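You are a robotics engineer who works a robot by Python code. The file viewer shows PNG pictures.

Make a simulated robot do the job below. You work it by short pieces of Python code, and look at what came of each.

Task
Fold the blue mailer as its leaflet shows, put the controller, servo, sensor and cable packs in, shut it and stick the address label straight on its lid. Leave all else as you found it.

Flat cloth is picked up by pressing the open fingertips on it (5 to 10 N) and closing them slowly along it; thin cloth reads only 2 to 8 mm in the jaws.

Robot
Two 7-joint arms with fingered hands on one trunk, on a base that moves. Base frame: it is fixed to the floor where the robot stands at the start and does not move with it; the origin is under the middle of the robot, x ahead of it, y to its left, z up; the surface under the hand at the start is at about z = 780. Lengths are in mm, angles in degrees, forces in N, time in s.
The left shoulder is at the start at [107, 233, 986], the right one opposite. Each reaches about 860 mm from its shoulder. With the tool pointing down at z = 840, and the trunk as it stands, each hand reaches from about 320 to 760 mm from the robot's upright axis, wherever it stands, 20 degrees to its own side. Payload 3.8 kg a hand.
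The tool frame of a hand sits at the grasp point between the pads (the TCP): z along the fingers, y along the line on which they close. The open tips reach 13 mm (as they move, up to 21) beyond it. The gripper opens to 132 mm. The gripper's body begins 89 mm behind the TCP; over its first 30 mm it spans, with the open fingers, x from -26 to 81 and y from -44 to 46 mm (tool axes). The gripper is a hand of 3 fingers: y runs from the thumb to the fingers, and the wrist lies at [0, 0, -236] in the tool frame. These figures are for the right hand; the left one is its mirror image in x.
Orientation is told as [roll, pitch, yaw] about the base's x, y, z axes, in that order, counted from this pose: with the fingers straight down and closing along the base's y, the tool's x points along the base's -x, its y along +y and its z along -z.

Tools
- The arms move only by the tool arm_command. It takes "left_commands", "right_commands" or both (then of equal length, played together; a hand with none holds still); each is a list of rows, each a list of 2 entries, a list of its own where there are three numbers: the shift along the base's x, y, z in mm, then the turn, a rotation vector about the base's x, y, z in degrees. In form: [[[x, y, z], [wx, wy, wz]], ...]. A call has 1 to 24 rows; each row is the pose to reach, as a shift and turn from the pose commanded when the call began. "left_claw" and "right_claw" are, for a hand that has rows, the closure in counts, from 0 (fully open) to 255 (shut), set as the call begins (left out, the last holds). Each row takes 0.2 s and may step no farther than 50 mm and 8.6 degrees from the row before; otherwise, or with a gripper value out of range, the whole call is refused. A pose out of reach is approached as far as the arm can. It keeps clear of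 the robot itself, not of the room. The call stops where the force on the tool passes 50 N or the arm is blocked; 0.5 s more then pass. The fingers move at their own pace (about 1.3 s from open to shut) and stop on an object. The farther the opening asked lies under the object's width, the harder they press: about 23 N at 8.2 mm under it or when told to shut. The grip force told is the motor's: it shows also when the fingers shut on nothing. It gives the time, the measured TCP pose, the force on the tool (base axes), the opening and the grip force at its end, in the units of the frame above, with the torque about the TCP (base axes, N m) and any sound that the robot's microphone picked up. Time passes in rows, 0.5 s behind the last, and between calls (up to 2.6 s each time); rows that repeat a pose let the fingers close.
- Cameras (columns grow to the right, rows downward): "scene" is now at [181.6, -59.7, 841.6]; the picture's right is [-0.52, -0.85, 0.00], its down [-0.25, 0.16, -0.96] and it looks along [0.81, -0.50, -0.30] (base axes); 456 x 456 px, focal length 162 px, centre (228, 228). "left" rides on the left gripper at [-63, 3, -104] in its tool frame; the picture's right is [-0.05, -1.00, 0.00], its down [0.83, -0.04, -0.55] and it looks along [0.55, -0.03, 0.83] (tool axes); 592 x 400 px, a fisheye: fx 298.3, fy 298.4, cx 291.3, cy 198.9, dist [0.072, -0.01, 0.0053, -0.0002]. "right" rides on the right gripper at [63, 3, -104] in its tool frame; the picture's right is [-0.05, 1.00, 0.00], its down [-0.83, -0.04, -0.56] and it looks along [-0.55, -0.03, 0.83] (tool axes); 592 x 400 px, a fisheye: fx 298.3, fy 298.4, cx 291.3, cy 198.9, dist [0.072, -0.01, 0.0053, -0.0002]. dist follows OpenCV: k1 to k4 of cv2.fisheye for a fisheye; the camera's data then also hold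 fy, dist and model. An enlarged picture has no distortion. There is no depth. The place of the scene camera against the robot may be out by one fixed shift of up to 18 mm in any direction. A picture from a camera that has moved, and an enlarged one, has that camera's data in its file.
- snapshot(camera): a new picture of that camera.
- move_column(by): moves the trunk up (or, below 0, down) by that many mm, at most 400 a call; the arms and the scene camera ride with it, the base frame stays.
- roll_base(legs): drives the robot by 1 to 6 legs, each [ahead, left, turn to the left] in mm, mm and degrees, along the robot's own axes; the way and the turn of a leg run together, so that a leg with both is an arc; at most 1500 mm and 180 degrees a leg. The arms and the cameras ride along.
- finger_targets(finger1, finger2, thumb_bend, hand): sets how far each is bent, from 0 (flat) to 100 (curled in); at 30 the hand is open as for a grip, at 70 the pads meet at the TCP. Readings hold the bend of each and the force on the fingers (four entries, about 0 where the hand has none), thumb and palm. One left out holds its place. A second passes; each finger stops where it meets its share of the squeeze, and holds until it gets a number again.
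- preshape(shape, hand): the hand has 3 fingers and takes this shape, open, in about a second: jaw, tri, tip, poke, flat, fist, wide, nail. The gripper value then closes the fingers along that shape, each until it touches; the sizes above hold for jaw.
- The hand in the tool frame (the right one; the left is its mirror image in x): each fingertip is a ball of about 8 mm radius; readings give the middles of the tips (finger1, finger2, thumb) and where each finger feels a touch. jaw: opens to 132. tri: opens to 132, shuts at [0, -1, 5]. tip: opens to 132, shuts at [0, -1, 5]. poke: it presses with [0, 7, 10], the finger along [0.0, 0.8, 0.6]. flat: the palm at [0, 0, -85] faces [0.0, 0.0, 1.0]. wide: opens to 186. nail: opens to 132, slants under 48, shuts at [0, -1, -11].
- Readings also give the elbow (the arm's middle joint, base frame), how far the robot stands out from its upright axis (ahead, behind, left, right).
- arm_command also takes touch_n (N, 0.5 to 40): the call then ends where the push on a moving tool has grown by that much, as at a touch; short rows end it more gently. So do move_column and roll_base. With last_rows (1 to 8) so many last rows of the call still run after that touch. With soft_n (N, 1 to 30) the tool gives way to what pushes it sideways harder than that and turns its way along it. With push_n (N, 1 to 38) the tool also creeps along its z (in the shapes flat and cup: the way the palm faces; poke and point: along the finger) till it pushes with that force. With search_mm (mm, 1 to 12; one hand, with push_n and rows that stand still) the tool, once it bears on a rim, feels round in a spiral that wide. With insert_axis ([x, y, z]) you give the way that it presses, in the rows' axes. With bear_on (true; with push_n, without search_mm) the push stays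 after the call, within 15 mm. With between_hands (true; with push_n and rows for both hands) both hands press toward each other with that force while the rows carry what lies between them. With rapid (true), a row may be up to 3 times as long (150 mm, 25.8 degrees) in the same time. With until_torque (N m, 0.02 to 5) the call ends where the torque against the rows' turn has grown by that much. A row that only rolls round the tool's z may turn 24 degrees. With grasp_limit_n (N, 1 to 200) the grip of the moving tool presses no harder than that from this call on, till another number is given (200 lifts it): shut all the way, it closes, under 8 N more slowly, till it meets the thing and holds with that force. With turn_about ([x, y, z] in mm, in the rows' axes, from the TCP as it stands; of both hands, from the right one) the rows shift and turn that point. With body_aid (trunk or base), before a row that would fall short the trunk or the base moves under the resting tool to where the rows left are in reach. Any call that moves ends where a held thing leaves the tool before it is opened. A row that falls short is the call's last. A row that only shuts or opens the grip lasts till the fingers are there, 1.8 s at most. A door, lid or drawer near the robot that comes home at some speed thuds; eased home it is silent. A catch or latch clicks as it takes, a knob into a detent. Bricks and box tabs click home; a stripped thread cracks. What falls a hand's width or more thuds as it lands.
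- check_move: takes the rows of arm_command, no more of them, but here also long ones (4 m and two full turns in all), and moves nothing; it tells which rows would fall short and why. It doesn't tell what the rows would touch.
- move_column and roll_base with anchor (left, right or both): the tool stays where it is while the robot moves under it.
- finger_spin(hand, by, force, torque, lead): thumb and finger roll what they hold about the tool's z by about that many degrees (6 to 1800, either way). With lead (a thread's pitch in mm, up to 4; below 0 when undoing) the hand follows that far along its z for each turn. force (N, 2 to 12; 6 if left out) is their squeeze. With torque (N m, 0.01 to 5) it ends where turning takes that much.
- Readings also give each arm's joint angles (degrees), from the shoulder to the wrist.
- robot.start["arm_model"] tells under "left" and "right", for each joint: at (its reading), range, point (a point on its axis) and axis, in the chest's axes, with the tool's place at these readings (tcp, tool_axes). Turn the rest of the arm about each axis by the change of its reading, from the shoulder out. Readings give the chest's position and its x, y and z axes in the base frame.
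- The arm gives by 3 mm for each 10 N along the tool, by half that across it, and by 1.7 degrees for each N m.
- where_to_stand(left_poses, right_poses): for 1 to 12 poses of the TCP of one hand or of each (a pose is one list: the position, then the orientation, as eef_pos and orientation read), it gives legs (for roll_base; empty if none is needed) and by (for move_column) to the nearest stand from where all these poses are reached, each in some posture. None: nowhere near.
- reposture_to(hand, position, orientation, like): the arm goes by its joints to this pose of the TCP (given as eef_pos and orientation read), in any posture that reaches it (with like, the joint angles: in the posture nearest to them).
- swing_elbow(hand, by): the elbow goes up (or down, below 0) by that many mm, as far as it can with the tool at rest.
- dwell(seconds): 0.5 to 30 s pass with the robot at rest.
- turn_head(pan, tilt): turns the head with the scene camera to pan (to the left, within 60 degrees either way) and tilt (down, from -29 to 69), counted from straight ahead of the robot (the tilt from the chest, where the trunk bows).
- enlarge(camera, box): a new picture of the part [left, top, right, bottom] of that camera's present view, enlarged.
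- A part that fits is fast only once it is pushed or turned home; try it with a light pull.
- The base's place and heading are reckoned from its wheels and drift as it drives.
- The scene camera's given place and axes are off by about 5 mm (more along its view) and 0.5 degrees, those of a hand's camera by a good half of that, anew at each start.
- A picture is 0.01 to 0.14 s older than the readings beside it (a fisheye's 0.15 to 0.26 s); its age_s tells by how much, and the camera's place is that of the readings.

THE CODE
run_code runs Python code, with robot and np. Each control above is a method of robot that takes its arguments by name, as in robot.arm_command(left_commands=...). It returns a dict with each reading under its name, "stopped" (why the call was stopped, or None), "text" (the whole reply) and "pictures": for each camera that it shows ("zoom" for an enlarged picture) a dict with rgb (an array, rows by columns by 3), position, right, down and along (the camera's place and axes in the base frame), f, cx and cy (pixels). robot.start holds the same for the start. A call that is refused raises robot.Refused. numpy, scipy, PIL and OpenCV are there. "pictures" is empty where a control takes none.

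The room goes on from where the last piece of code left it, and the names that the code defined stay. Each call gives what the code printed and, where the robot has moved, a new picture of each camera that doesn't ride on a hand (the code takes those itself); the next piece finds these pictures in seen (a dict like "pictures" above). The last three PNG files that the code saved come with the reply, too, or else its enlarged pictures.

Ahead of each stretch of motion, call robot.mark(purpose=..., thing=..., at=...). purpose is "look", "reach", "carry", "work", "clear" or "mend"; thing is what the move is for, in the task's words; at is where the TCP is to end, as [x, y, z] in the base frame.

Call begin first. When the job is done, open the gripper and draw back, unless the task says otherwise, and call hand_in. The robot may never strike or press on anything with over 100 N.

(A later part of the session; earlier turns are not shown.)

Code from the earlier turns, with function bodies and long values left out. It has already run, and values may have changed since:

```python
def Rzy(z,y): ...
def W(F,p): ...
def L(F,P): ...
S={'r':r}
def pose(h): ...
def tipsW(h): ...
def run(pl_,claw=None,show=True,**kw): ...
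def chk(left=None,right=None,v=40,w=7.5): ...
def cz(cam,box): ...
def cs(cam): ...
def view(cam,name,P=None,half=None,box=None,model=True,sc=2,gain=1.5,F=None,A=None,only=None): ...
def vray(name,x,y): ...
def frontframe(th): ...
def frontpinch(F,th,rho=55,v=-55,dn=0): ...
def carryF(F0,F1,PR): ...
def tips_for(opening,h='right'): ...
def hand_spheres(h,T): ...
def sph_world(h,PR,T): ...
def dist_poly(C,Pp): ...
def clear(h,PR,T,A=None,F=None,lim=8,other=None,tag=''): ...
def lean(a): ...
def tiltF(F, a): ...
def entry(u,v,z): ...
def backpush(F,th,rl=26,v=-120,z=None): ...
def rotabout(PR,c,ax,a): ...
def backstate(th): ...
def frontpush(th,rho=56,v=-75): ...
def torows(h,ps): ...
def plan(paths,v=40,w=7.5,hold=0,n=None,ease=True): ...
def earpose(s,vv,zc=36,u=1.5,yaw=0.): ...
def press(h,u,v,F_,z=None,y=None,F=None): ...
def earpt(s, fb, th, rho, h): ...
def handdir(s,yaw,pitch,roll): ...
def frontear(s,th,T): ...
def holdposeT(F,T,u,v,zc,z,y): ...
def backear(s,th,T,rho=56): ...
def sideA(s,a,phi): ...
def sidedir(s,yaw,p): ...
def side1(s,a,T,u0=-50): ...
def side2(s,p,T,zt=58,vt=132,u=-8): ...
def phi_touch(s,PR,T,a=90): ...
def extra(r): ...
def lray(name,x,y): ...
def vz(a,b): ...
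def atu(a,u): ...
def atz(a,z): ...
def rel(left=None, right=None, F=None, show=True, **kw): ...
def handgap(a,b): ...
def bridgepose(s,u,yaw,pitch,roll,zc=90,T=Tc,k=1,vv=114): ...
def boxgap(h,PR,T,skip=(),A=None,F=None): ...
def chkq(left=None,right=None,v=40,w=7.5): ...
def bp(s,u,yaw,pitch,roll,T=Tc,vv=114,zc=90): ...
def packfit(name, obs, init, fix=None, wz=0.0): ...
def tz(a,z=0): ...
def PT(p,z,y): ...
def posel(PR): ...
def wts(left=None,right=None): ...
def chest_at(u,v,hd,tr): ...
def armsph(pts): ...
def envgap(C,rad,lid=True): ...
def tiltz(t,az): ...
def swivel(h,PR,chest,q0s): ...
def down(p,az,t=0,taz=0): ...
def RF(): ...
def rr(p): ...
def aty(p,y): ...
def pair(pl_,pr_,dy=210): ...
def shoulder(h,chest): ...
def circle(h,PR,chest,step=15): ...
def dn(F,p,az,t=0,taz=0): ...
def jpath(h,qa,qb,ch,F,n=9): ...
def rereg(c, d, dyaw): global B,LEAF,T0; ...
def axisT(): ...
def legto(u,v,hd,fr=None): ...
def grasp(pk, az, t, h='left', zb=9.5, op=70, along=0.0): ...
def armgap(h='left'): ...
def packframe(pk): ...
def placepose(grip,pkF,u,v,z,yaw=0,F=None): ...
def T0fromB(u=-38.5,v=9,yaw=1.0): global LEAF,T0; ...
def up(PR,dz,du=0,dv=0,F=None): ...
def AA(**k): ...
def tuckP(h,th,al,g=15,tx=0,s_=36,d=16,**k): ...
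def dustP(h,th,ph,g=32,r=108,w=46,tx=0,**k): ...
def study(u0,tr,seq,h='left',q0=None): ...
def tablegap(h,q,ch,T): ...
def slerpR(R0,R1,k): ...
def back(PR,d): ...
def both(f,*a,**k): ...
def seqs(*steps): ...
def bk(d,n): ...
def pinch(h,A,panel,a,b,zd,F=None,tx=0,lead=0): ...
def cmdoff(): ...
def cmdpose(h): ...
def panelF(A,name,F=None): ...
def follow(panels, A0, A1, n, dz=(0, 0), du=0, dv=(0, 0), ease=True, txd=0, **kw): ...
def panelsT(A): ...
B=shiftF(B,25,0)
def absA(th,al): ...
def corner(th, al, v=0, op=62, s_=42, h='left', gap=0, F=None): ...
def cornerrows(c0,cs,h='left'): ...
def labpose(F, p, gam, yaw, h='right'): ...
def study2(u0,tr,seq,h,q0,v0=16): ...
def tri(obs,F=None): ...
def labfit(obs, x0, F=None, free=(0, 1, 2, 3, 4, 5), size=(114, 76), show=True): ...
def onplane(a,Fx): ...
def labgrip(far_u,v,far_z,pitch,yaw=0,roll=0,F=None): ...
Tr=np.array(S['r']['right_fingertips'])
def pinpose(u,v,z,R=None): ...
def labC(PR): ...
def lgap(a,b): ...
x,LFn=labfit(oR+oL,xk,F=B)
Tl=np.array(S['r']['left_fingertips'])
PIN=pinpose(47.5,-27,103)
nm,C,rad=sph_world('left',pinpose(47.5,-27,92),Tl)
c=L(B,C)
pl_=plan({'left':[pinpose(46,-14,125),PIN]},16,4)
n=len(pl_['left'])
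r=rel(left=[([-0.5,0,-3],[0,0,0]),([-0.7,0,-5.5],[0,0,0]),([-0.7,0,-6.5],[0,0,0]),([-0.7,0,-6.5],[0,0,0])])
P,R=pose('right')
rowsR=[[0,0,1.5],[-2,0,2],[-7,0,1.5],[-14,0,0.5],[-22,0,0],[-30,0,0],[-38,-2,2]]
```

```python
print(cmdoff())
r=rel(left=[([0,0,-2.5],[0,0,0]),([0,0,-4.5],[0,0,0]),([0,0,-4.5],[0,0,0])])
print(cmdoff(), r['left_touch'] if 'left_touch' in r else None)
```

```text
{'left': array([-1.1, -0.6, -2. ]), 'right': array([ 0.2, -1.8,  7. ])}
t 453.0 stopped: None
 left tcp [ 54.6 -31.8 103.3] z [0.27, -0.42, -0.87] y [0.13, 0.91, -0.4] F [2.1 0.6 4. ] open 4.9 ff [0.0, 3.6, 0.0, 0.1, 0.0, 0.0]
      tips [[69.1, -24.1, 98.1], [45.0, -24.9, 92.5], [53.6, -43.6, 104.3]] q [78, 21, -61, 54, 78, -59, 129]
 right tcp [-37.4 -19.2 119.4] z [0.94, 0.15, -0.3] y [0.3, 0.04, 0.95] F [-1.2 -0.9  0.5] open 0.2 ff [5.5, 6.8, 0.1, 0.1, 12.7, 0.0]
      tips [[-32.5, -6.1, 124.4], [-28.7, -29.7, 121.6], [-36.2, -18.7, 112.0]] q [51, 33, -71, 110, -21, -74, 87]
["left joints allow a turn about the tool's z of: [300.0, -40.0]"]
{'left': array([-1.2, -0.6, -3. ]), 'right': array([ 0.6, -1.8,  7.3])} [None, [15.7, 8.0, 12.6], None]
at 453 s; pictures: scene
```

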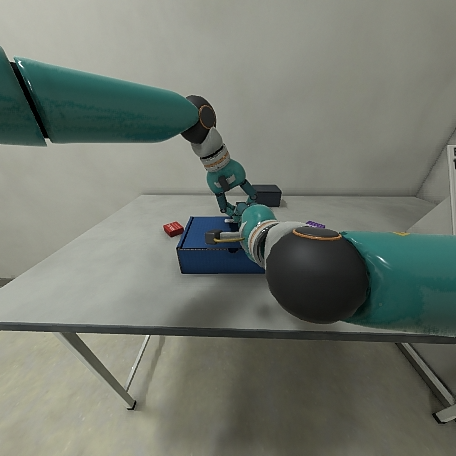

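```python
Z=[0,0,0]
rowsR=[[0,0,0.5],[0,0,1.5],[-2,0,1.5],[-6,0,1],[-11,0,0],[-17,0,-1],[-23,0,-1.5],[-29,0,-1.5],[-34,0,-1]]
rowsL=[0,-0.7,-1.5,-2.3,-3.2,-4.4,-5.6,-6.5,-7]
r=rel(left=[([0,0,z],Z) for z in rowsL],right=[(d,Z) for d in rowsR],right_claw=238)
p=view('left','l0',model=False,gain=1.3)
p=view('right','r0',model=False,gain=1.4)
```

```text
t 456.2 stopped: None
 left tcp [ 53.2 -32.4  99.4] z [0.26, -0.42, -0.87] y [0.13, 0.91, -0.4] F [0.8 0.8 7.1] open 4.4 ff [0.0, 7.5, 0.0, 0.1, 0.0, 0.0]
      tips [[67.7, -24.7, 94.1], [44.3, -25.2, 87.3], [52.1, -44.3, 100.5]] q [77, 21, -61, 54, 78, -59, 129]
 right tcp [-71.7 -21.8 125.5] z [0.95, 0.15, -0.29] y [0.29, 0.04, 0.96] F [-0.2  0.4  0.8] open 11.1 ff [0.0, 0.1, 0.1, 0.1, 0.0, 0.0]
      tips [[-64.8, -8.2, 137.8], [-59.6, -32.0, 138.2], [-72.1, -21.5, 110.3]] q [48, 34, -72, 116, -24, -79, 86]
["left joints allow a turn about the tool's z of: [300.0, -40.0]", "right joints allow a turn about the tool's z of: [140.0, -340.0]"]
at 456 s; pictures: scene, l0.png, r0.png
```

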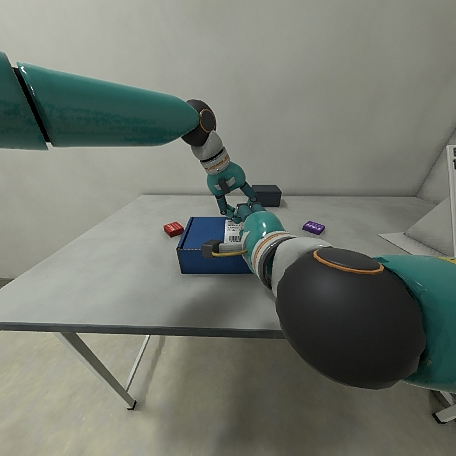

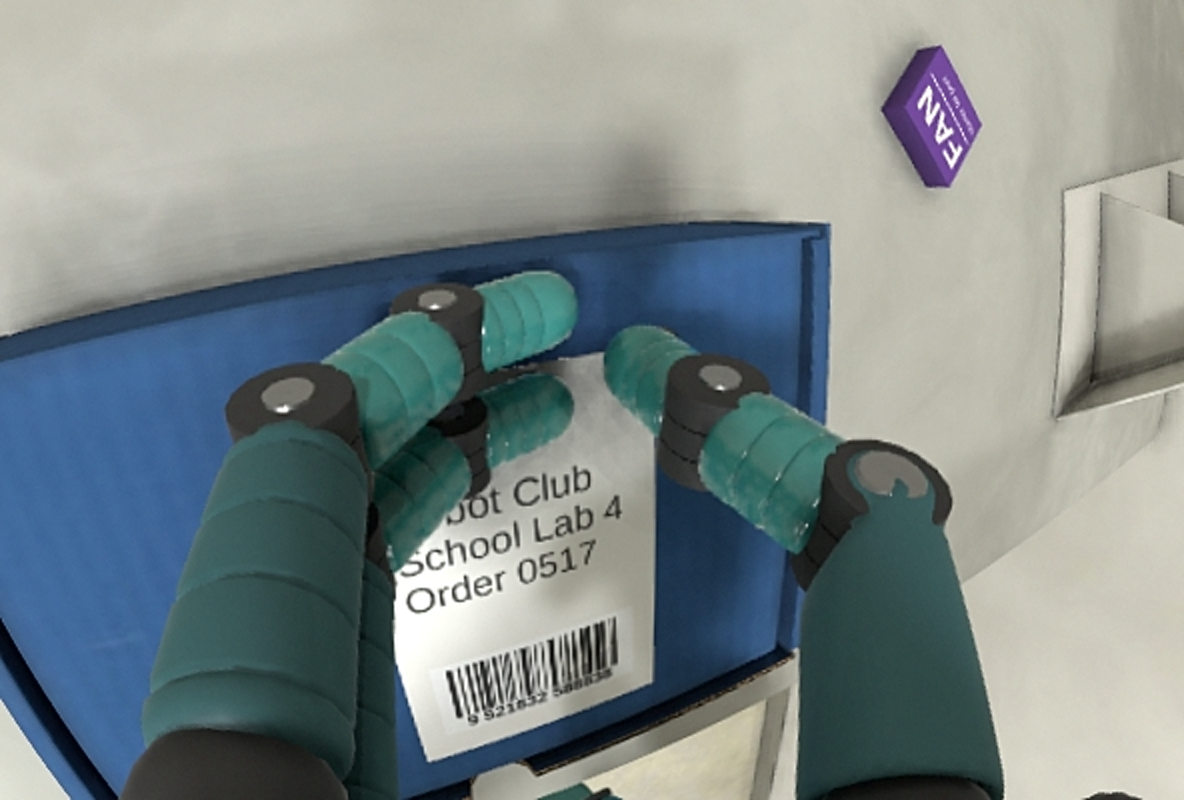

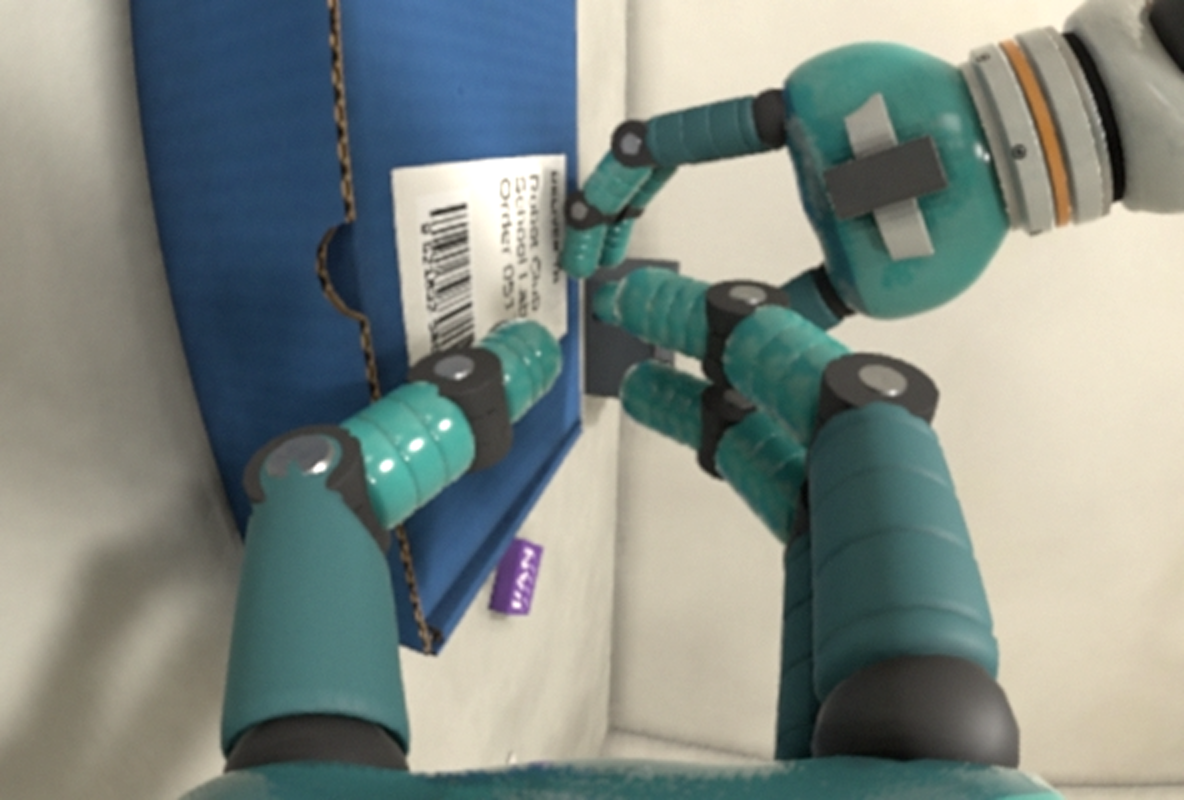

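```python
p=view('left','l1',box=[190,260,410,400],model=False,gain=1.2)
p=view('left','l2',box=[255,95,425,265],model=False,gain=1.3)
p=view('right','r1',box=[150,60,300,210],model=False,gain=1.4)
```

```text
at 456 s; pictures: l1.png, l2.png, r1.png
```

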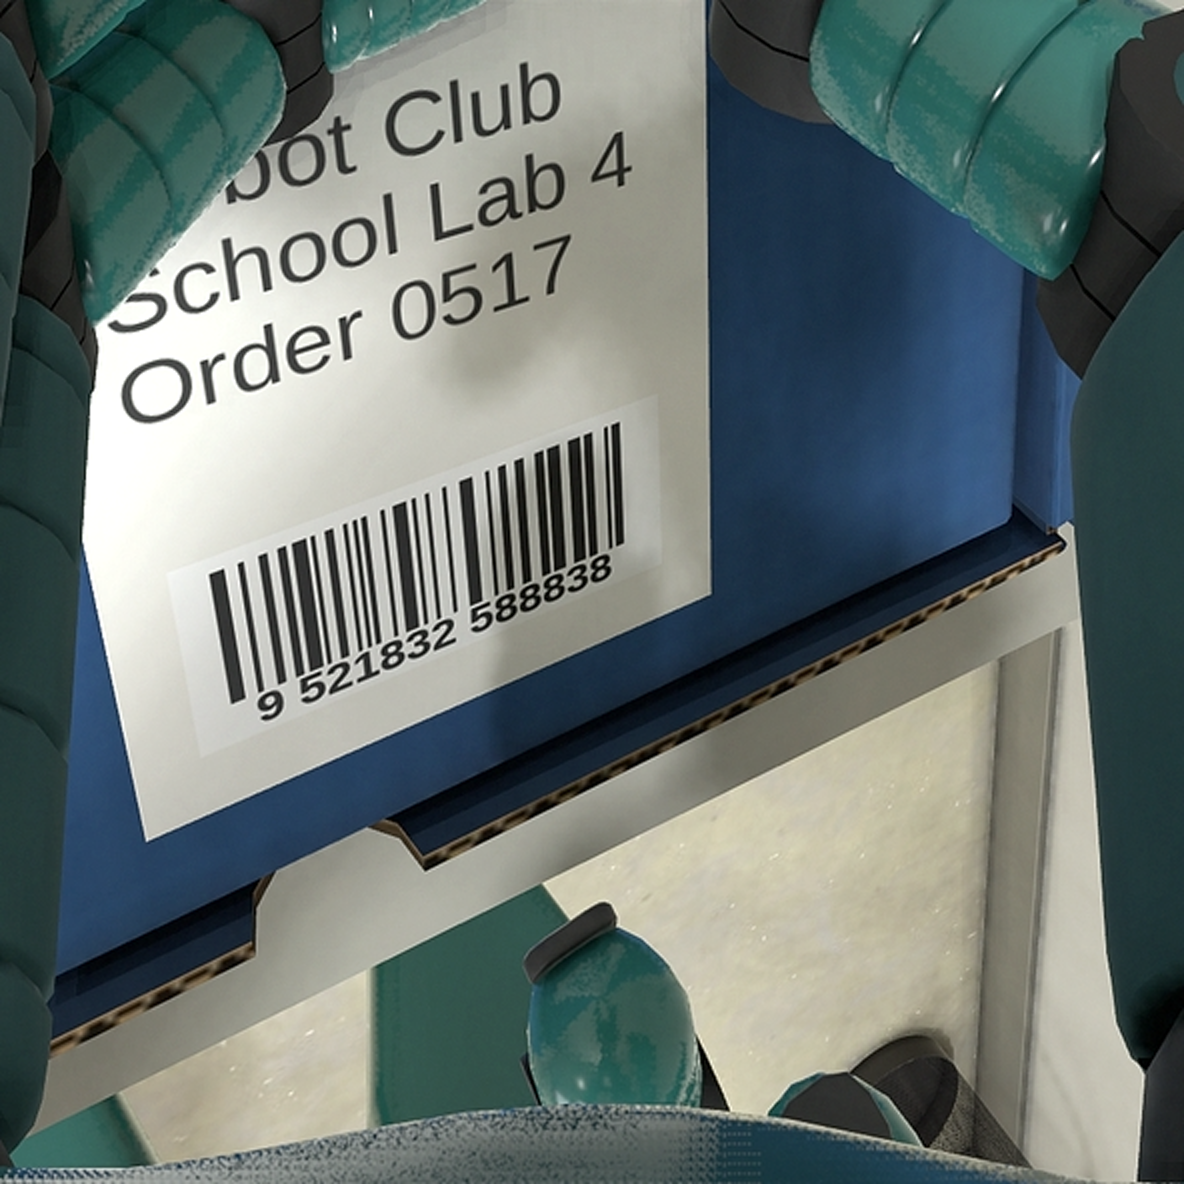

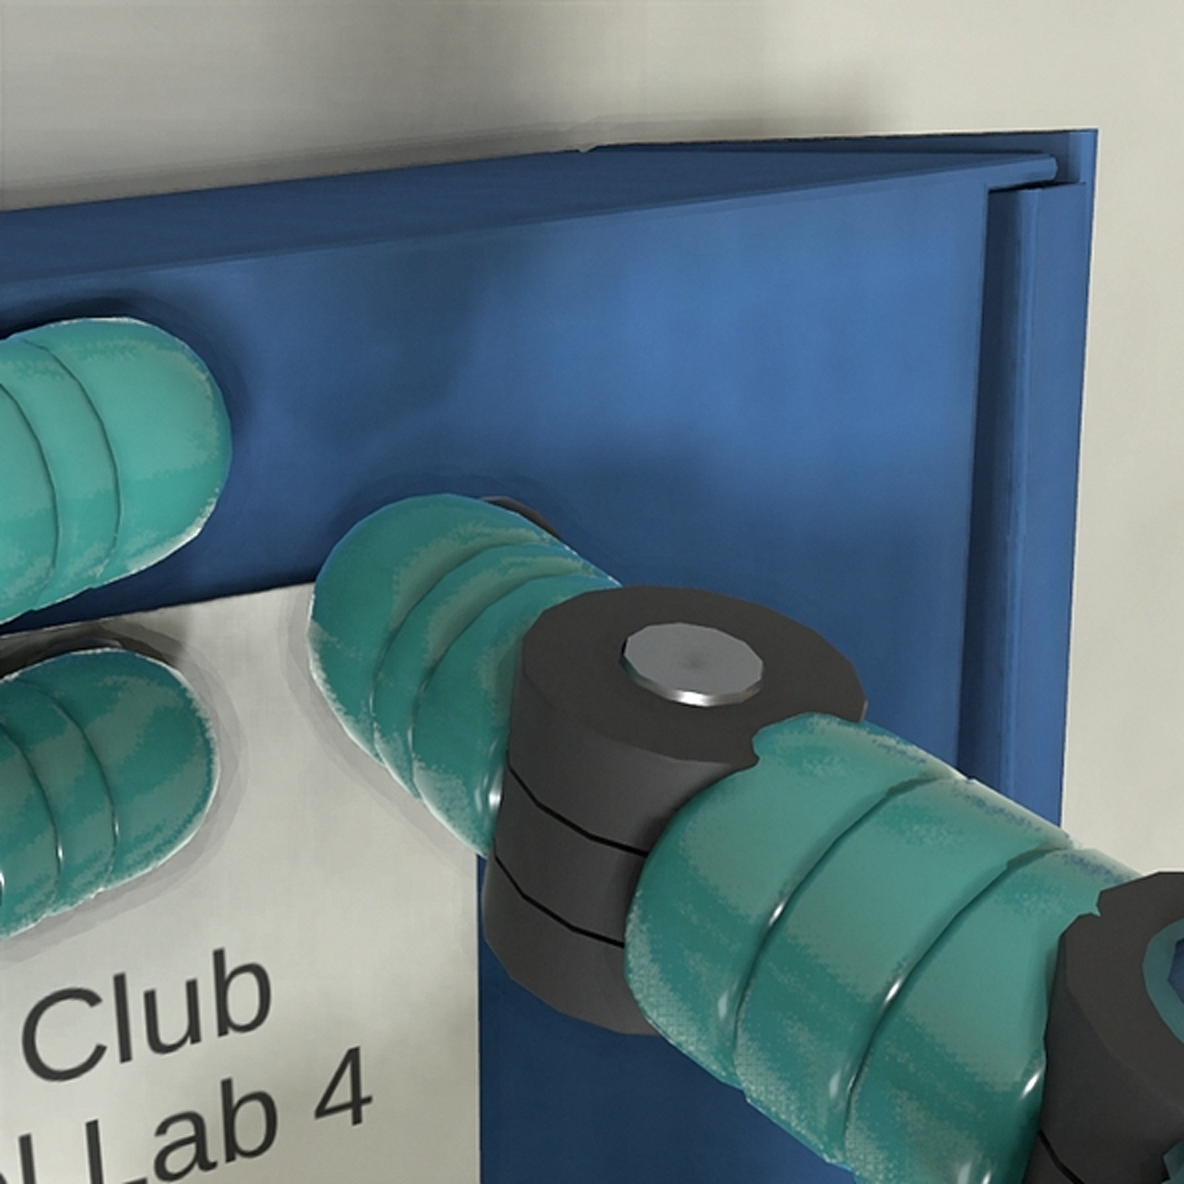

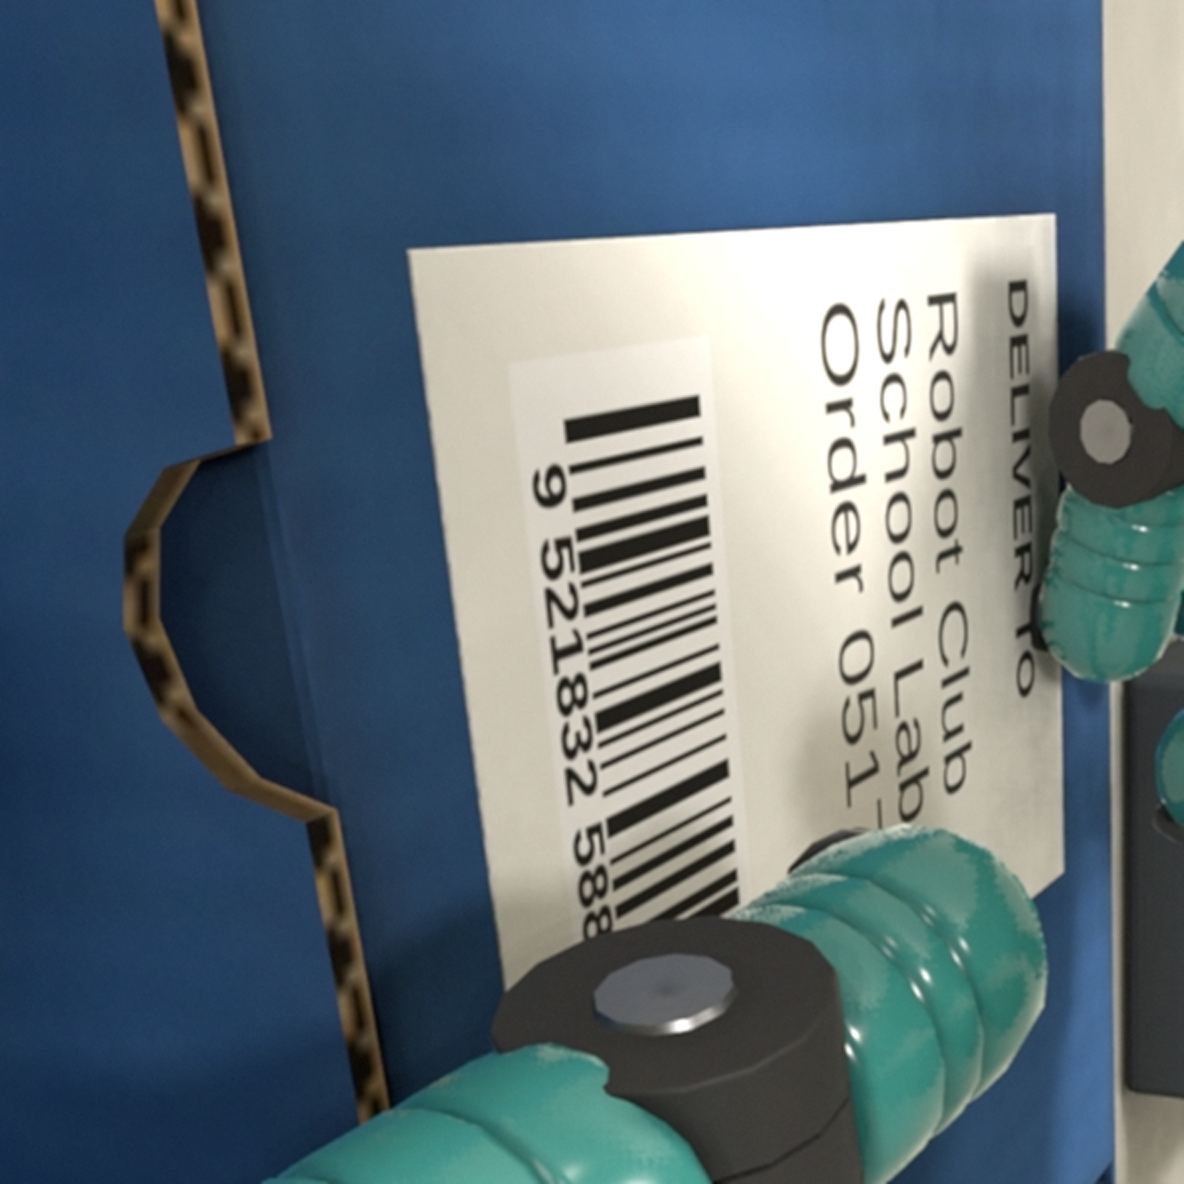

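```python
for k,a,z in [('lab FL',('l1',146,841),77),('lab FR',('l1',711,594),77),('lab R',('l1',706,10),78),('lab far',('l2',314,582),78.5),('lab far2',('l2',60,623),78.5),('lid FR',('l1',1010,521),76.5),('lid front',('l1',60,975),76.5),('lid BR',('l2',988,187),79),('postR',('l2',1098,130),79),('hinge',('l2',0,288),79),('notchL',('l1',254,950),76),('notchR',('l1',426,864),76),('wallR',('l1',1064,545),76)]:
    print(k,atz(a,z).round(1))
x,LFn=labfit([('l1',146,841,-1,1),('l1',711,594,-1,-1),('r1',409,249,-1,1),('r1',1056,213,1,1),('r1',1065,874,1,-1)],[0,-20,78,0,0,0],F=B)
x,_=labfit([('r1',409,249,-1,1),('r1',1056,213,1,1),('r1',1065,874,1,-1)],[0,-20,78,0,0,0],F=B)
print('notch by right',atz(('r1',255,440),76).round(1),atz(('r1',322,815),76).round(1))
```

```text
lab FL [-55.2  20.8  77. ]
lab FR [-56.8 -52.4  77. ]
lab R [ 26.2 -55.7  78. ]
lab far [ 52.5 -43.1  78.5]
lab far2 [ 53.1 -23.5  78.5]
lid FR [ -69.1 -104.    76.5]
lid front [-68.8  32.6  76.5]
lid BR [  74.3 -106.    79. ]
postR [  77.7 -117.8   79. ]
hinge [ 76.  -22.1  79. ]
notchL [-79.7  12.2  76. ]
notchR [-79.6  -9.9  76. ]
wallR [ -79.4 -115.5   76. ]
label [-3.72, -18.63, 76.22, -1.46, -3.21, 0.0] res [0.2 0.5 0.7 0.3 0.3]
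label [-4.74, -18.84, 77.04, -1.08, -2.71, -0.26] res [0. 0. 0.]
notch by right [-80.9  11.3  76. ] [-80.7 -10.7  76. ]
at 456 s; pictures: none, as the robot has not moved
```

```python
P,R=pose('left'); Tr=np.array(S['r']['right_fingertips'])
print(handgap(('left',(P+B[1]@np.array([-48,6,-2.]),R),Tl),('right',pose('right'),Tr)))
robot.mark(purpose='work',thing='address label',at=(P+B[1]@np.array([-48,6,-3.])).round().tolist())
rowsL=[[0,0,7],[-2,0,15],[-16,2,18],[-36,5,17],[-47,6,12],[-48,6,6],[-48,6,1],[-48,6,-3],[-48,6,-6.5],[-48,6,-6.5],[-48,6,-6.5]]
r=rel(left=[(d,Z) for d in rowsL])
p=view('left','l0',model=False,gain=1.2)
p=view('right','r1',box=[150,60,300,210],model=False,gain=1.4)
```

```text
(np.float64(17.0), 'block', 'f1J3')
t 458.9 stopped: None
 left tcp [  8.3 -25.8  92.7] z [0.27, -0.42, -0.87] y [0.13, 0.91, -0.4] F [ 0.7  2.6 11.1] open 4.3 ff [0.0, 11.1, 0.0, 0.0, 0.0, 0.0]
      tips [[22.8, -18.1, 87.5], [-1.1, -20.5, 84.0], [7.8, -38.9, 94.5]] q [73, 28, -63, 72, 72, -59, 141]
 right tcp [-71.8 -21.7 125.2] z [0.95, 0.15, -0.29] y [0.29, 0.04, 0.96] F [0.4 0.5 0.4] open 12.0 ff [0.0, 0.0, 0.0, 0.1, 0.1, 0.1]
      tips [[-64.9, -8.1, 137.5], [-59.6, -31.9, 137.9], [-72.6, -21.9, 108.6]] q [48, 34, -72, 116, -24, -79, 86]
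["left joints allow a turn about the tool's z of: [310.0, -30.0]"]
at 459 s; pictures: scene, l0.png, r1.png
```

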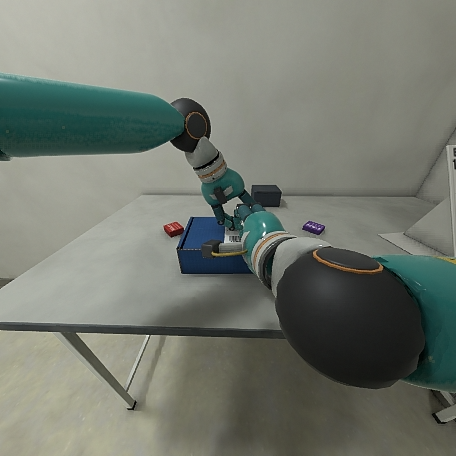

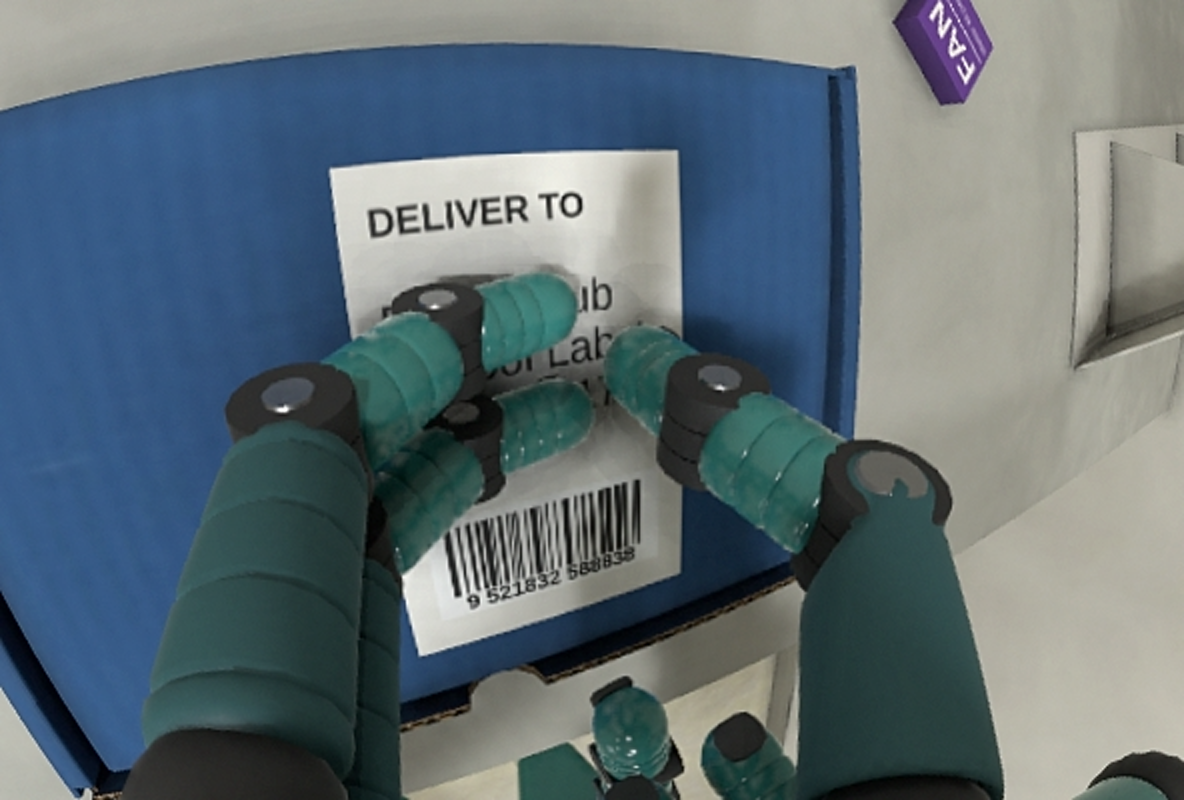

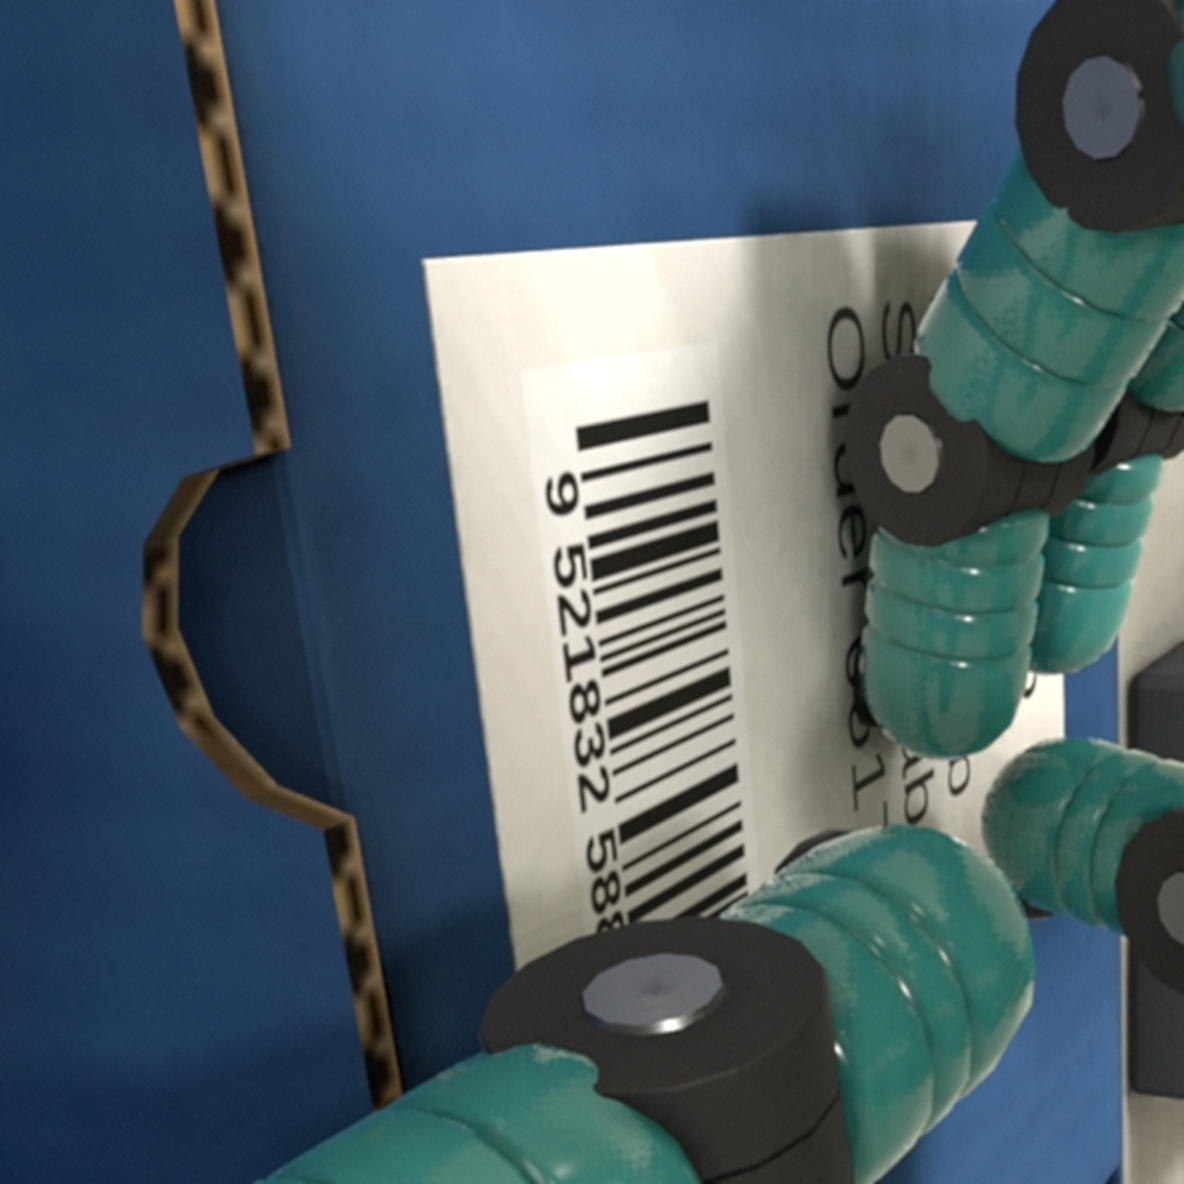

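```python
p=view('left','l1',box=[150,10,440,300],model=False,gain=1.0)
p=view('left','l2',box=[190,240,410,400],model=False,gain=1.2)
p=view('left','l3',box=[0,280,120,400],model=False,gain=1.5)
```

```text
at 459 s; pictures: l1.png, l2.png, l3.png
```

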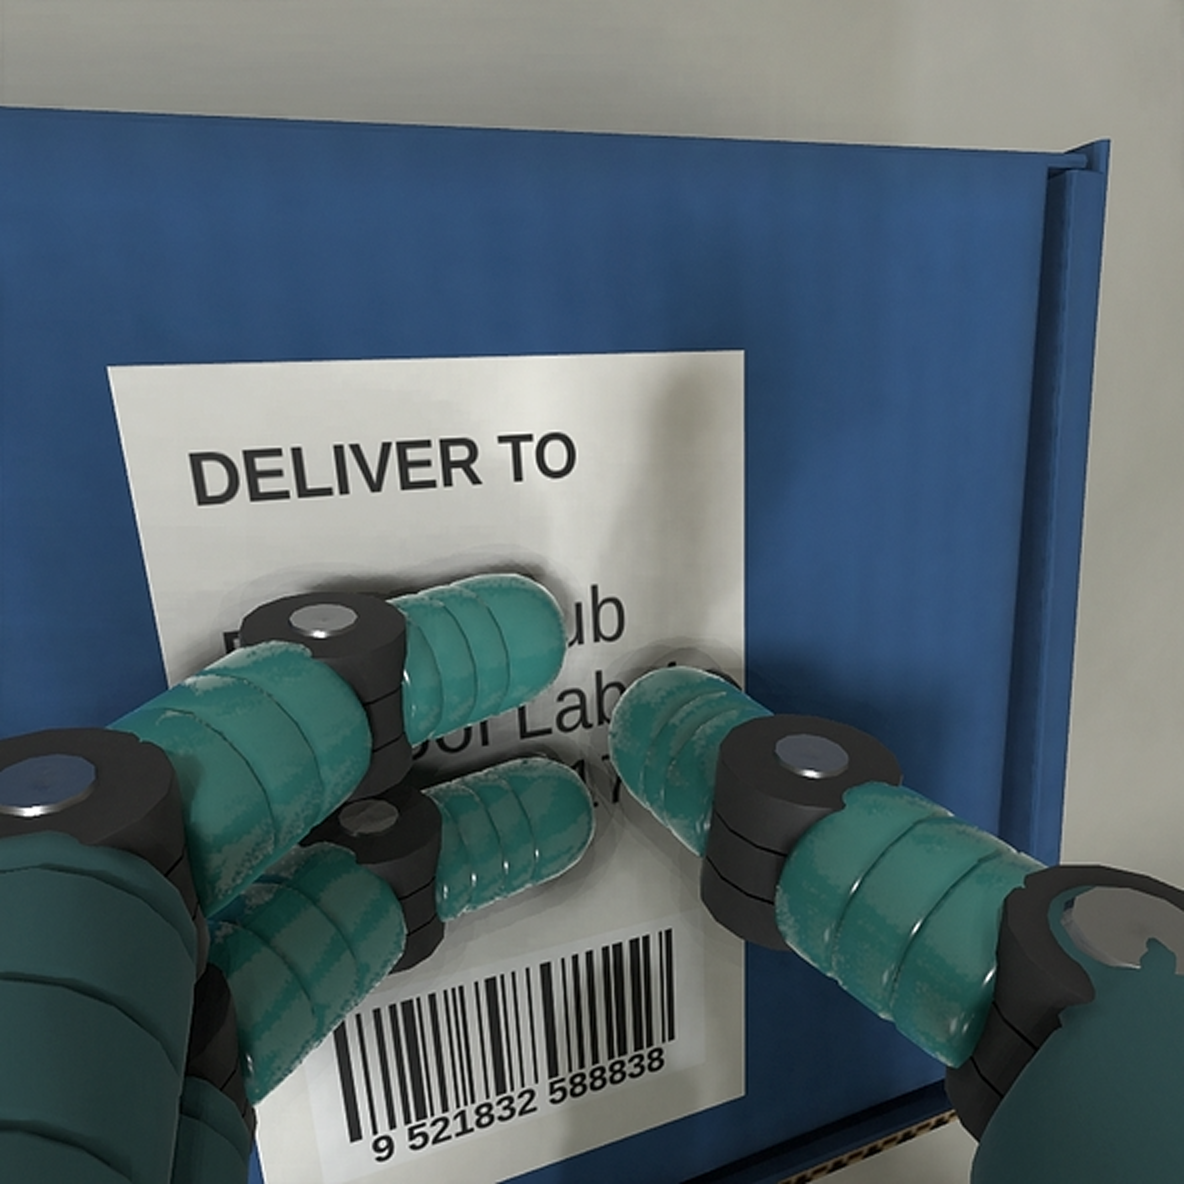

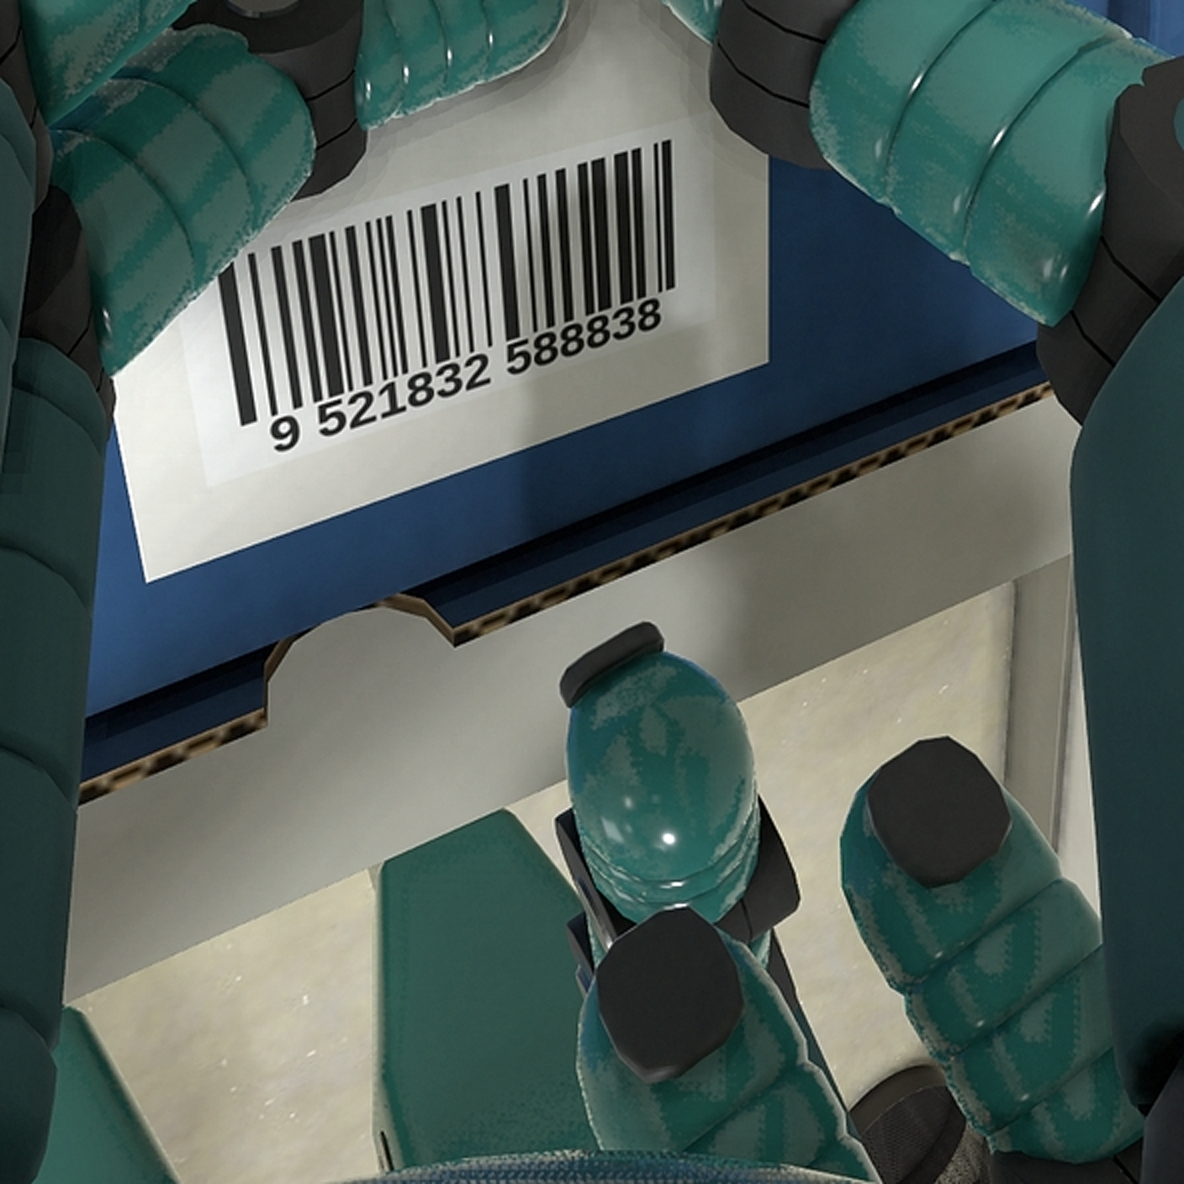

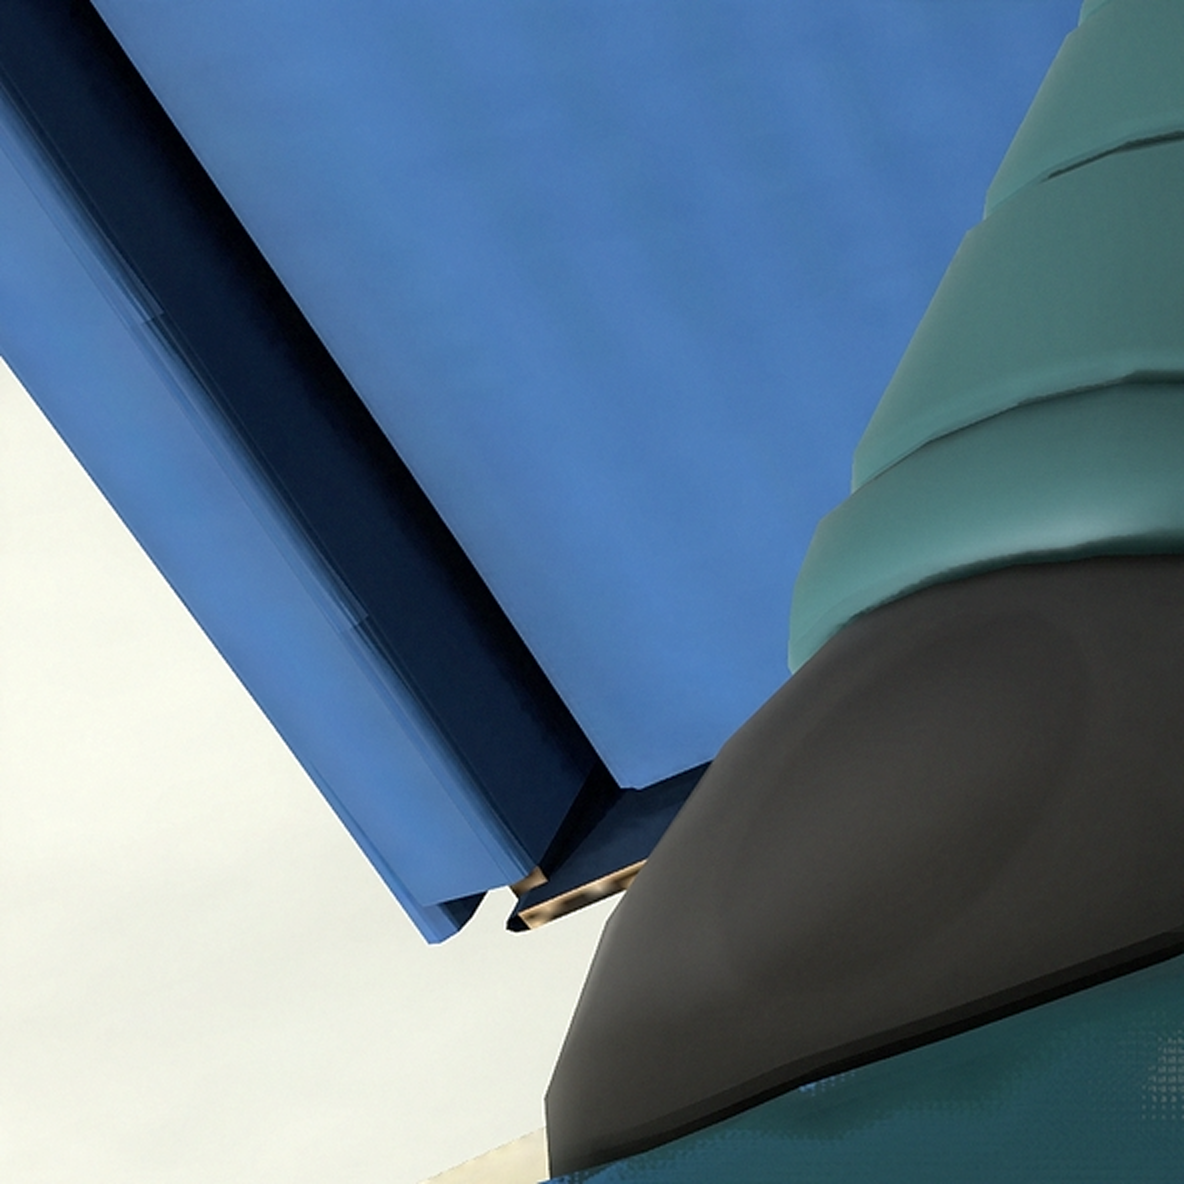

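```python
x,LFn=labfit([('l1',107,366,1,1),('l1',744,350,1,-1),('l2',146,582,-1,1),('l2',769,361,-1,-1)],[0,-20,77,0,0,0],F=B)
E={'hinge1':('l1',0,107),'hinge2':('l1',1040,153),'lidBR':('l1',1048,170),'lidR':('l1',1001,840),'front1':('l2',86,720),'front2':('l2',1036,340),'lidFL':('l3',622,788),'lidL':('l3',92,0),'postR':('l1',1110,140),'postFL':('l3',430,942)}
Q={k:onplane(a,LFn) for k,a in E.items()}
for k,q in Q.items(): print(k,q.round(1))
ang=lambda a,b:np.degrees(np.arctan2(*(Q[b]-Q[a])[[0,1]]))
print('hinge',ang('hinge2','hinge1'),'front',ang('front2','front1'),'right',np.degrees(np.arctan2(*(Q['lidBR']-Q['lidR'])[[1,0]])),'left',np.degrees(np.arctan2(*(Q['lidL']-Q['lidFL'])[[1,0]])))
```

```text
label [-3.9, -18.66, 74.7, -1.16, -1.85, 0.02] res [0.  0.  0.1 0.1]
hinge1 [79.1 42.8 -0. ]
hinge2 [ 81.3 -86.9   0. ]
lidBR [ 79.3 -88.7   0. ]
lidR [-23.1 -91.1   0. ]
front1 [-71.4  46.4   0. ]
front2 [-69.1 -82.2   0. ]
lidFL [-71.9 127.8  -0. ]
lidL [  9.8 128.9   0. ]
postR [  83.5 -100.3    0. ]
postFL [-80.4 143.1  -0. ]
hinge -0.9628389466350632 front -1.0245299279596296 right 1.35802561199132 left 0.8222302969165454
at 459 s; pictures: none, as the robot has not moved
```

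```python
Tl=np.array([[-12,10,5.],[12,10,5.],[0,-11,4.5]])
Rd=B[1]@Rzy((0.72,-0.12,-0.68),(0.05,1,-0.08))
def dab(a,b,h): return (W(LFn,[a,b,0])+np.array([0,0,8.3+h])-Rd@Tl[1],Rd)
P,R=pose('left'); PRr,RRr=pose('right')
RC=(W(B,[-35,-255,195]),RRr)
pathR=[(W(B,[-76,-60,140]),RRr),(W(B,[-66,-160,170]),RRr),RC]
pathL=[up((P,R),22),(dab(30,14,26)[0],slerpR(R,Rd,0.6)),dab(42,24,16),dab(42,24,7)]
pl_=plan({'left':pathL,'right':pathR},30,6)
print([handgap(('left',a,Tl),('right',b,Tr))[0] for a,b in zip(pl_['left'],pl_['right'])]); print([boxgap('left',a,Tl)[:2] for a in pl_['left']]); print([boxgap('right',a,Tr)[0] for a in pl_['right']])
print(boxgap('left',dab(-42,-24,0),Tl,skip=('f2tip',)),L(B,sph_world('left',dab(42,24,0),Tl)[1])[[0,8,16]].round(1).tolist())
chk(left=pathL+[dab(42,-24,0),dab(-42,-24,0),dab(-42,24,0)],right=pathR)
```

```text
[np.float64(28.5), np.float64(43.8), np.float64(48.1), np.float64(62.9), np.float64(83.1), np.float64(106.1), np.float64(129.2), np.float64(150.3), np.float64(164.0), np.float64(172.4)]
[(3.4, np.str_('f2tip')), (17.9, np.str_('f2tip')), (19.4, np.str_('f2tip')), (21.0, np.str_('f2tip')), (22.5, np.str_('f2tip')), (24.1, np.str_('f2tip')), (21.2, np.str_('f2tip')), (17.9, np.str_('f2tip')), (14.6, np.str_('f2tip')), (5.4, np.str_('f2tip'))]
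[24.0, 34.2, 40.5, 46.3, 56.9, 75.3, 95.7, 99, 99, 99]
(2.6, np.str_('f2d'), 'lid') [[55.1, 5.1, 101.8], [38.6, 4.5, 84.4], [45.0, -16.0, 95.5]]
11 rows; every row is in reach
left fingertips at the last pose, as now bent (base frame): [[424.0, -166.0, 877.0], [407.0, -174.0, 862.0], [418.0, -190.0, 872.0]]
right fingertips at the last pose, as now bent (base frame): [[478.0, -409.0, 987.0], [487.0, -431.0, 988.0], [472.0, -424.0, 959.0]]
at 459 s; pictures: scene
```

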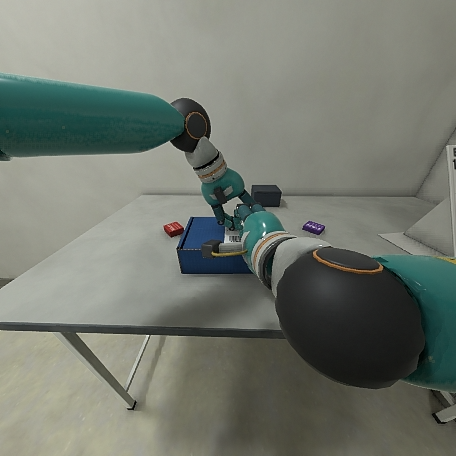

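```python
robot.mark(purpose='work',thing='address label',at=dab(42,24,0)[0].round().tolist())
r=run(pl_); extra(r)
print(L(LFn,tipsW('left')).round(1).tolist(),cmdoff())
p=view('scene','s2',P=[0,0,70],half=62,model=False,gain=1.4)
```

```text
t 461.6 stopped: None
 left tcp [ 40.2  -5.1 103.4] z [0.72, -0.12, -0.68] y [0.07, 0.99, -0.1] F [ 0.4 -0.5  0.2] open 4.3 ff [0.0, 0.0, 0.0, 0.1, 0.1, 0.0]
      tips [[53.1, 5.6, 107.6], [36.2, 5.2, 90.1], [42.2, -18.1, 102.3]] q [65, 23, -61, 85, 20, -70, 164]
 right tcp [ -35.3 -253.7  196.2] z [0.95, 0.15, -0.29] y [0.29, 0.04, 0.96] F [ 0.3 -0.2 -1. ] open 12.0 ff [0.0, 0.1, 0.0, 0.1, 0.1, 0.1]
      tips [[-28.3, -240.2, 208.5], [-23.2, -264.0, 208.9], [-36.1, -253.9, 179.6]] q [43, 77, -60, 126, -12, -49, 96]
["left joints allow a turn about the tool's z of: [360.0, -60.0]", "right joints allow a turn about the tool's z of: [200.0, -320.0]"]
[[57.5, 25.4, 31.0], [40.1, 24.7, 14.1], [47.0, 1.5, 26.1]] {'left': array([-1.1,  0.9, -0.7]), 'right': array([ 1.2, -0.1, -1. ])}
at 462 s; pictures: scene, s2.png
```

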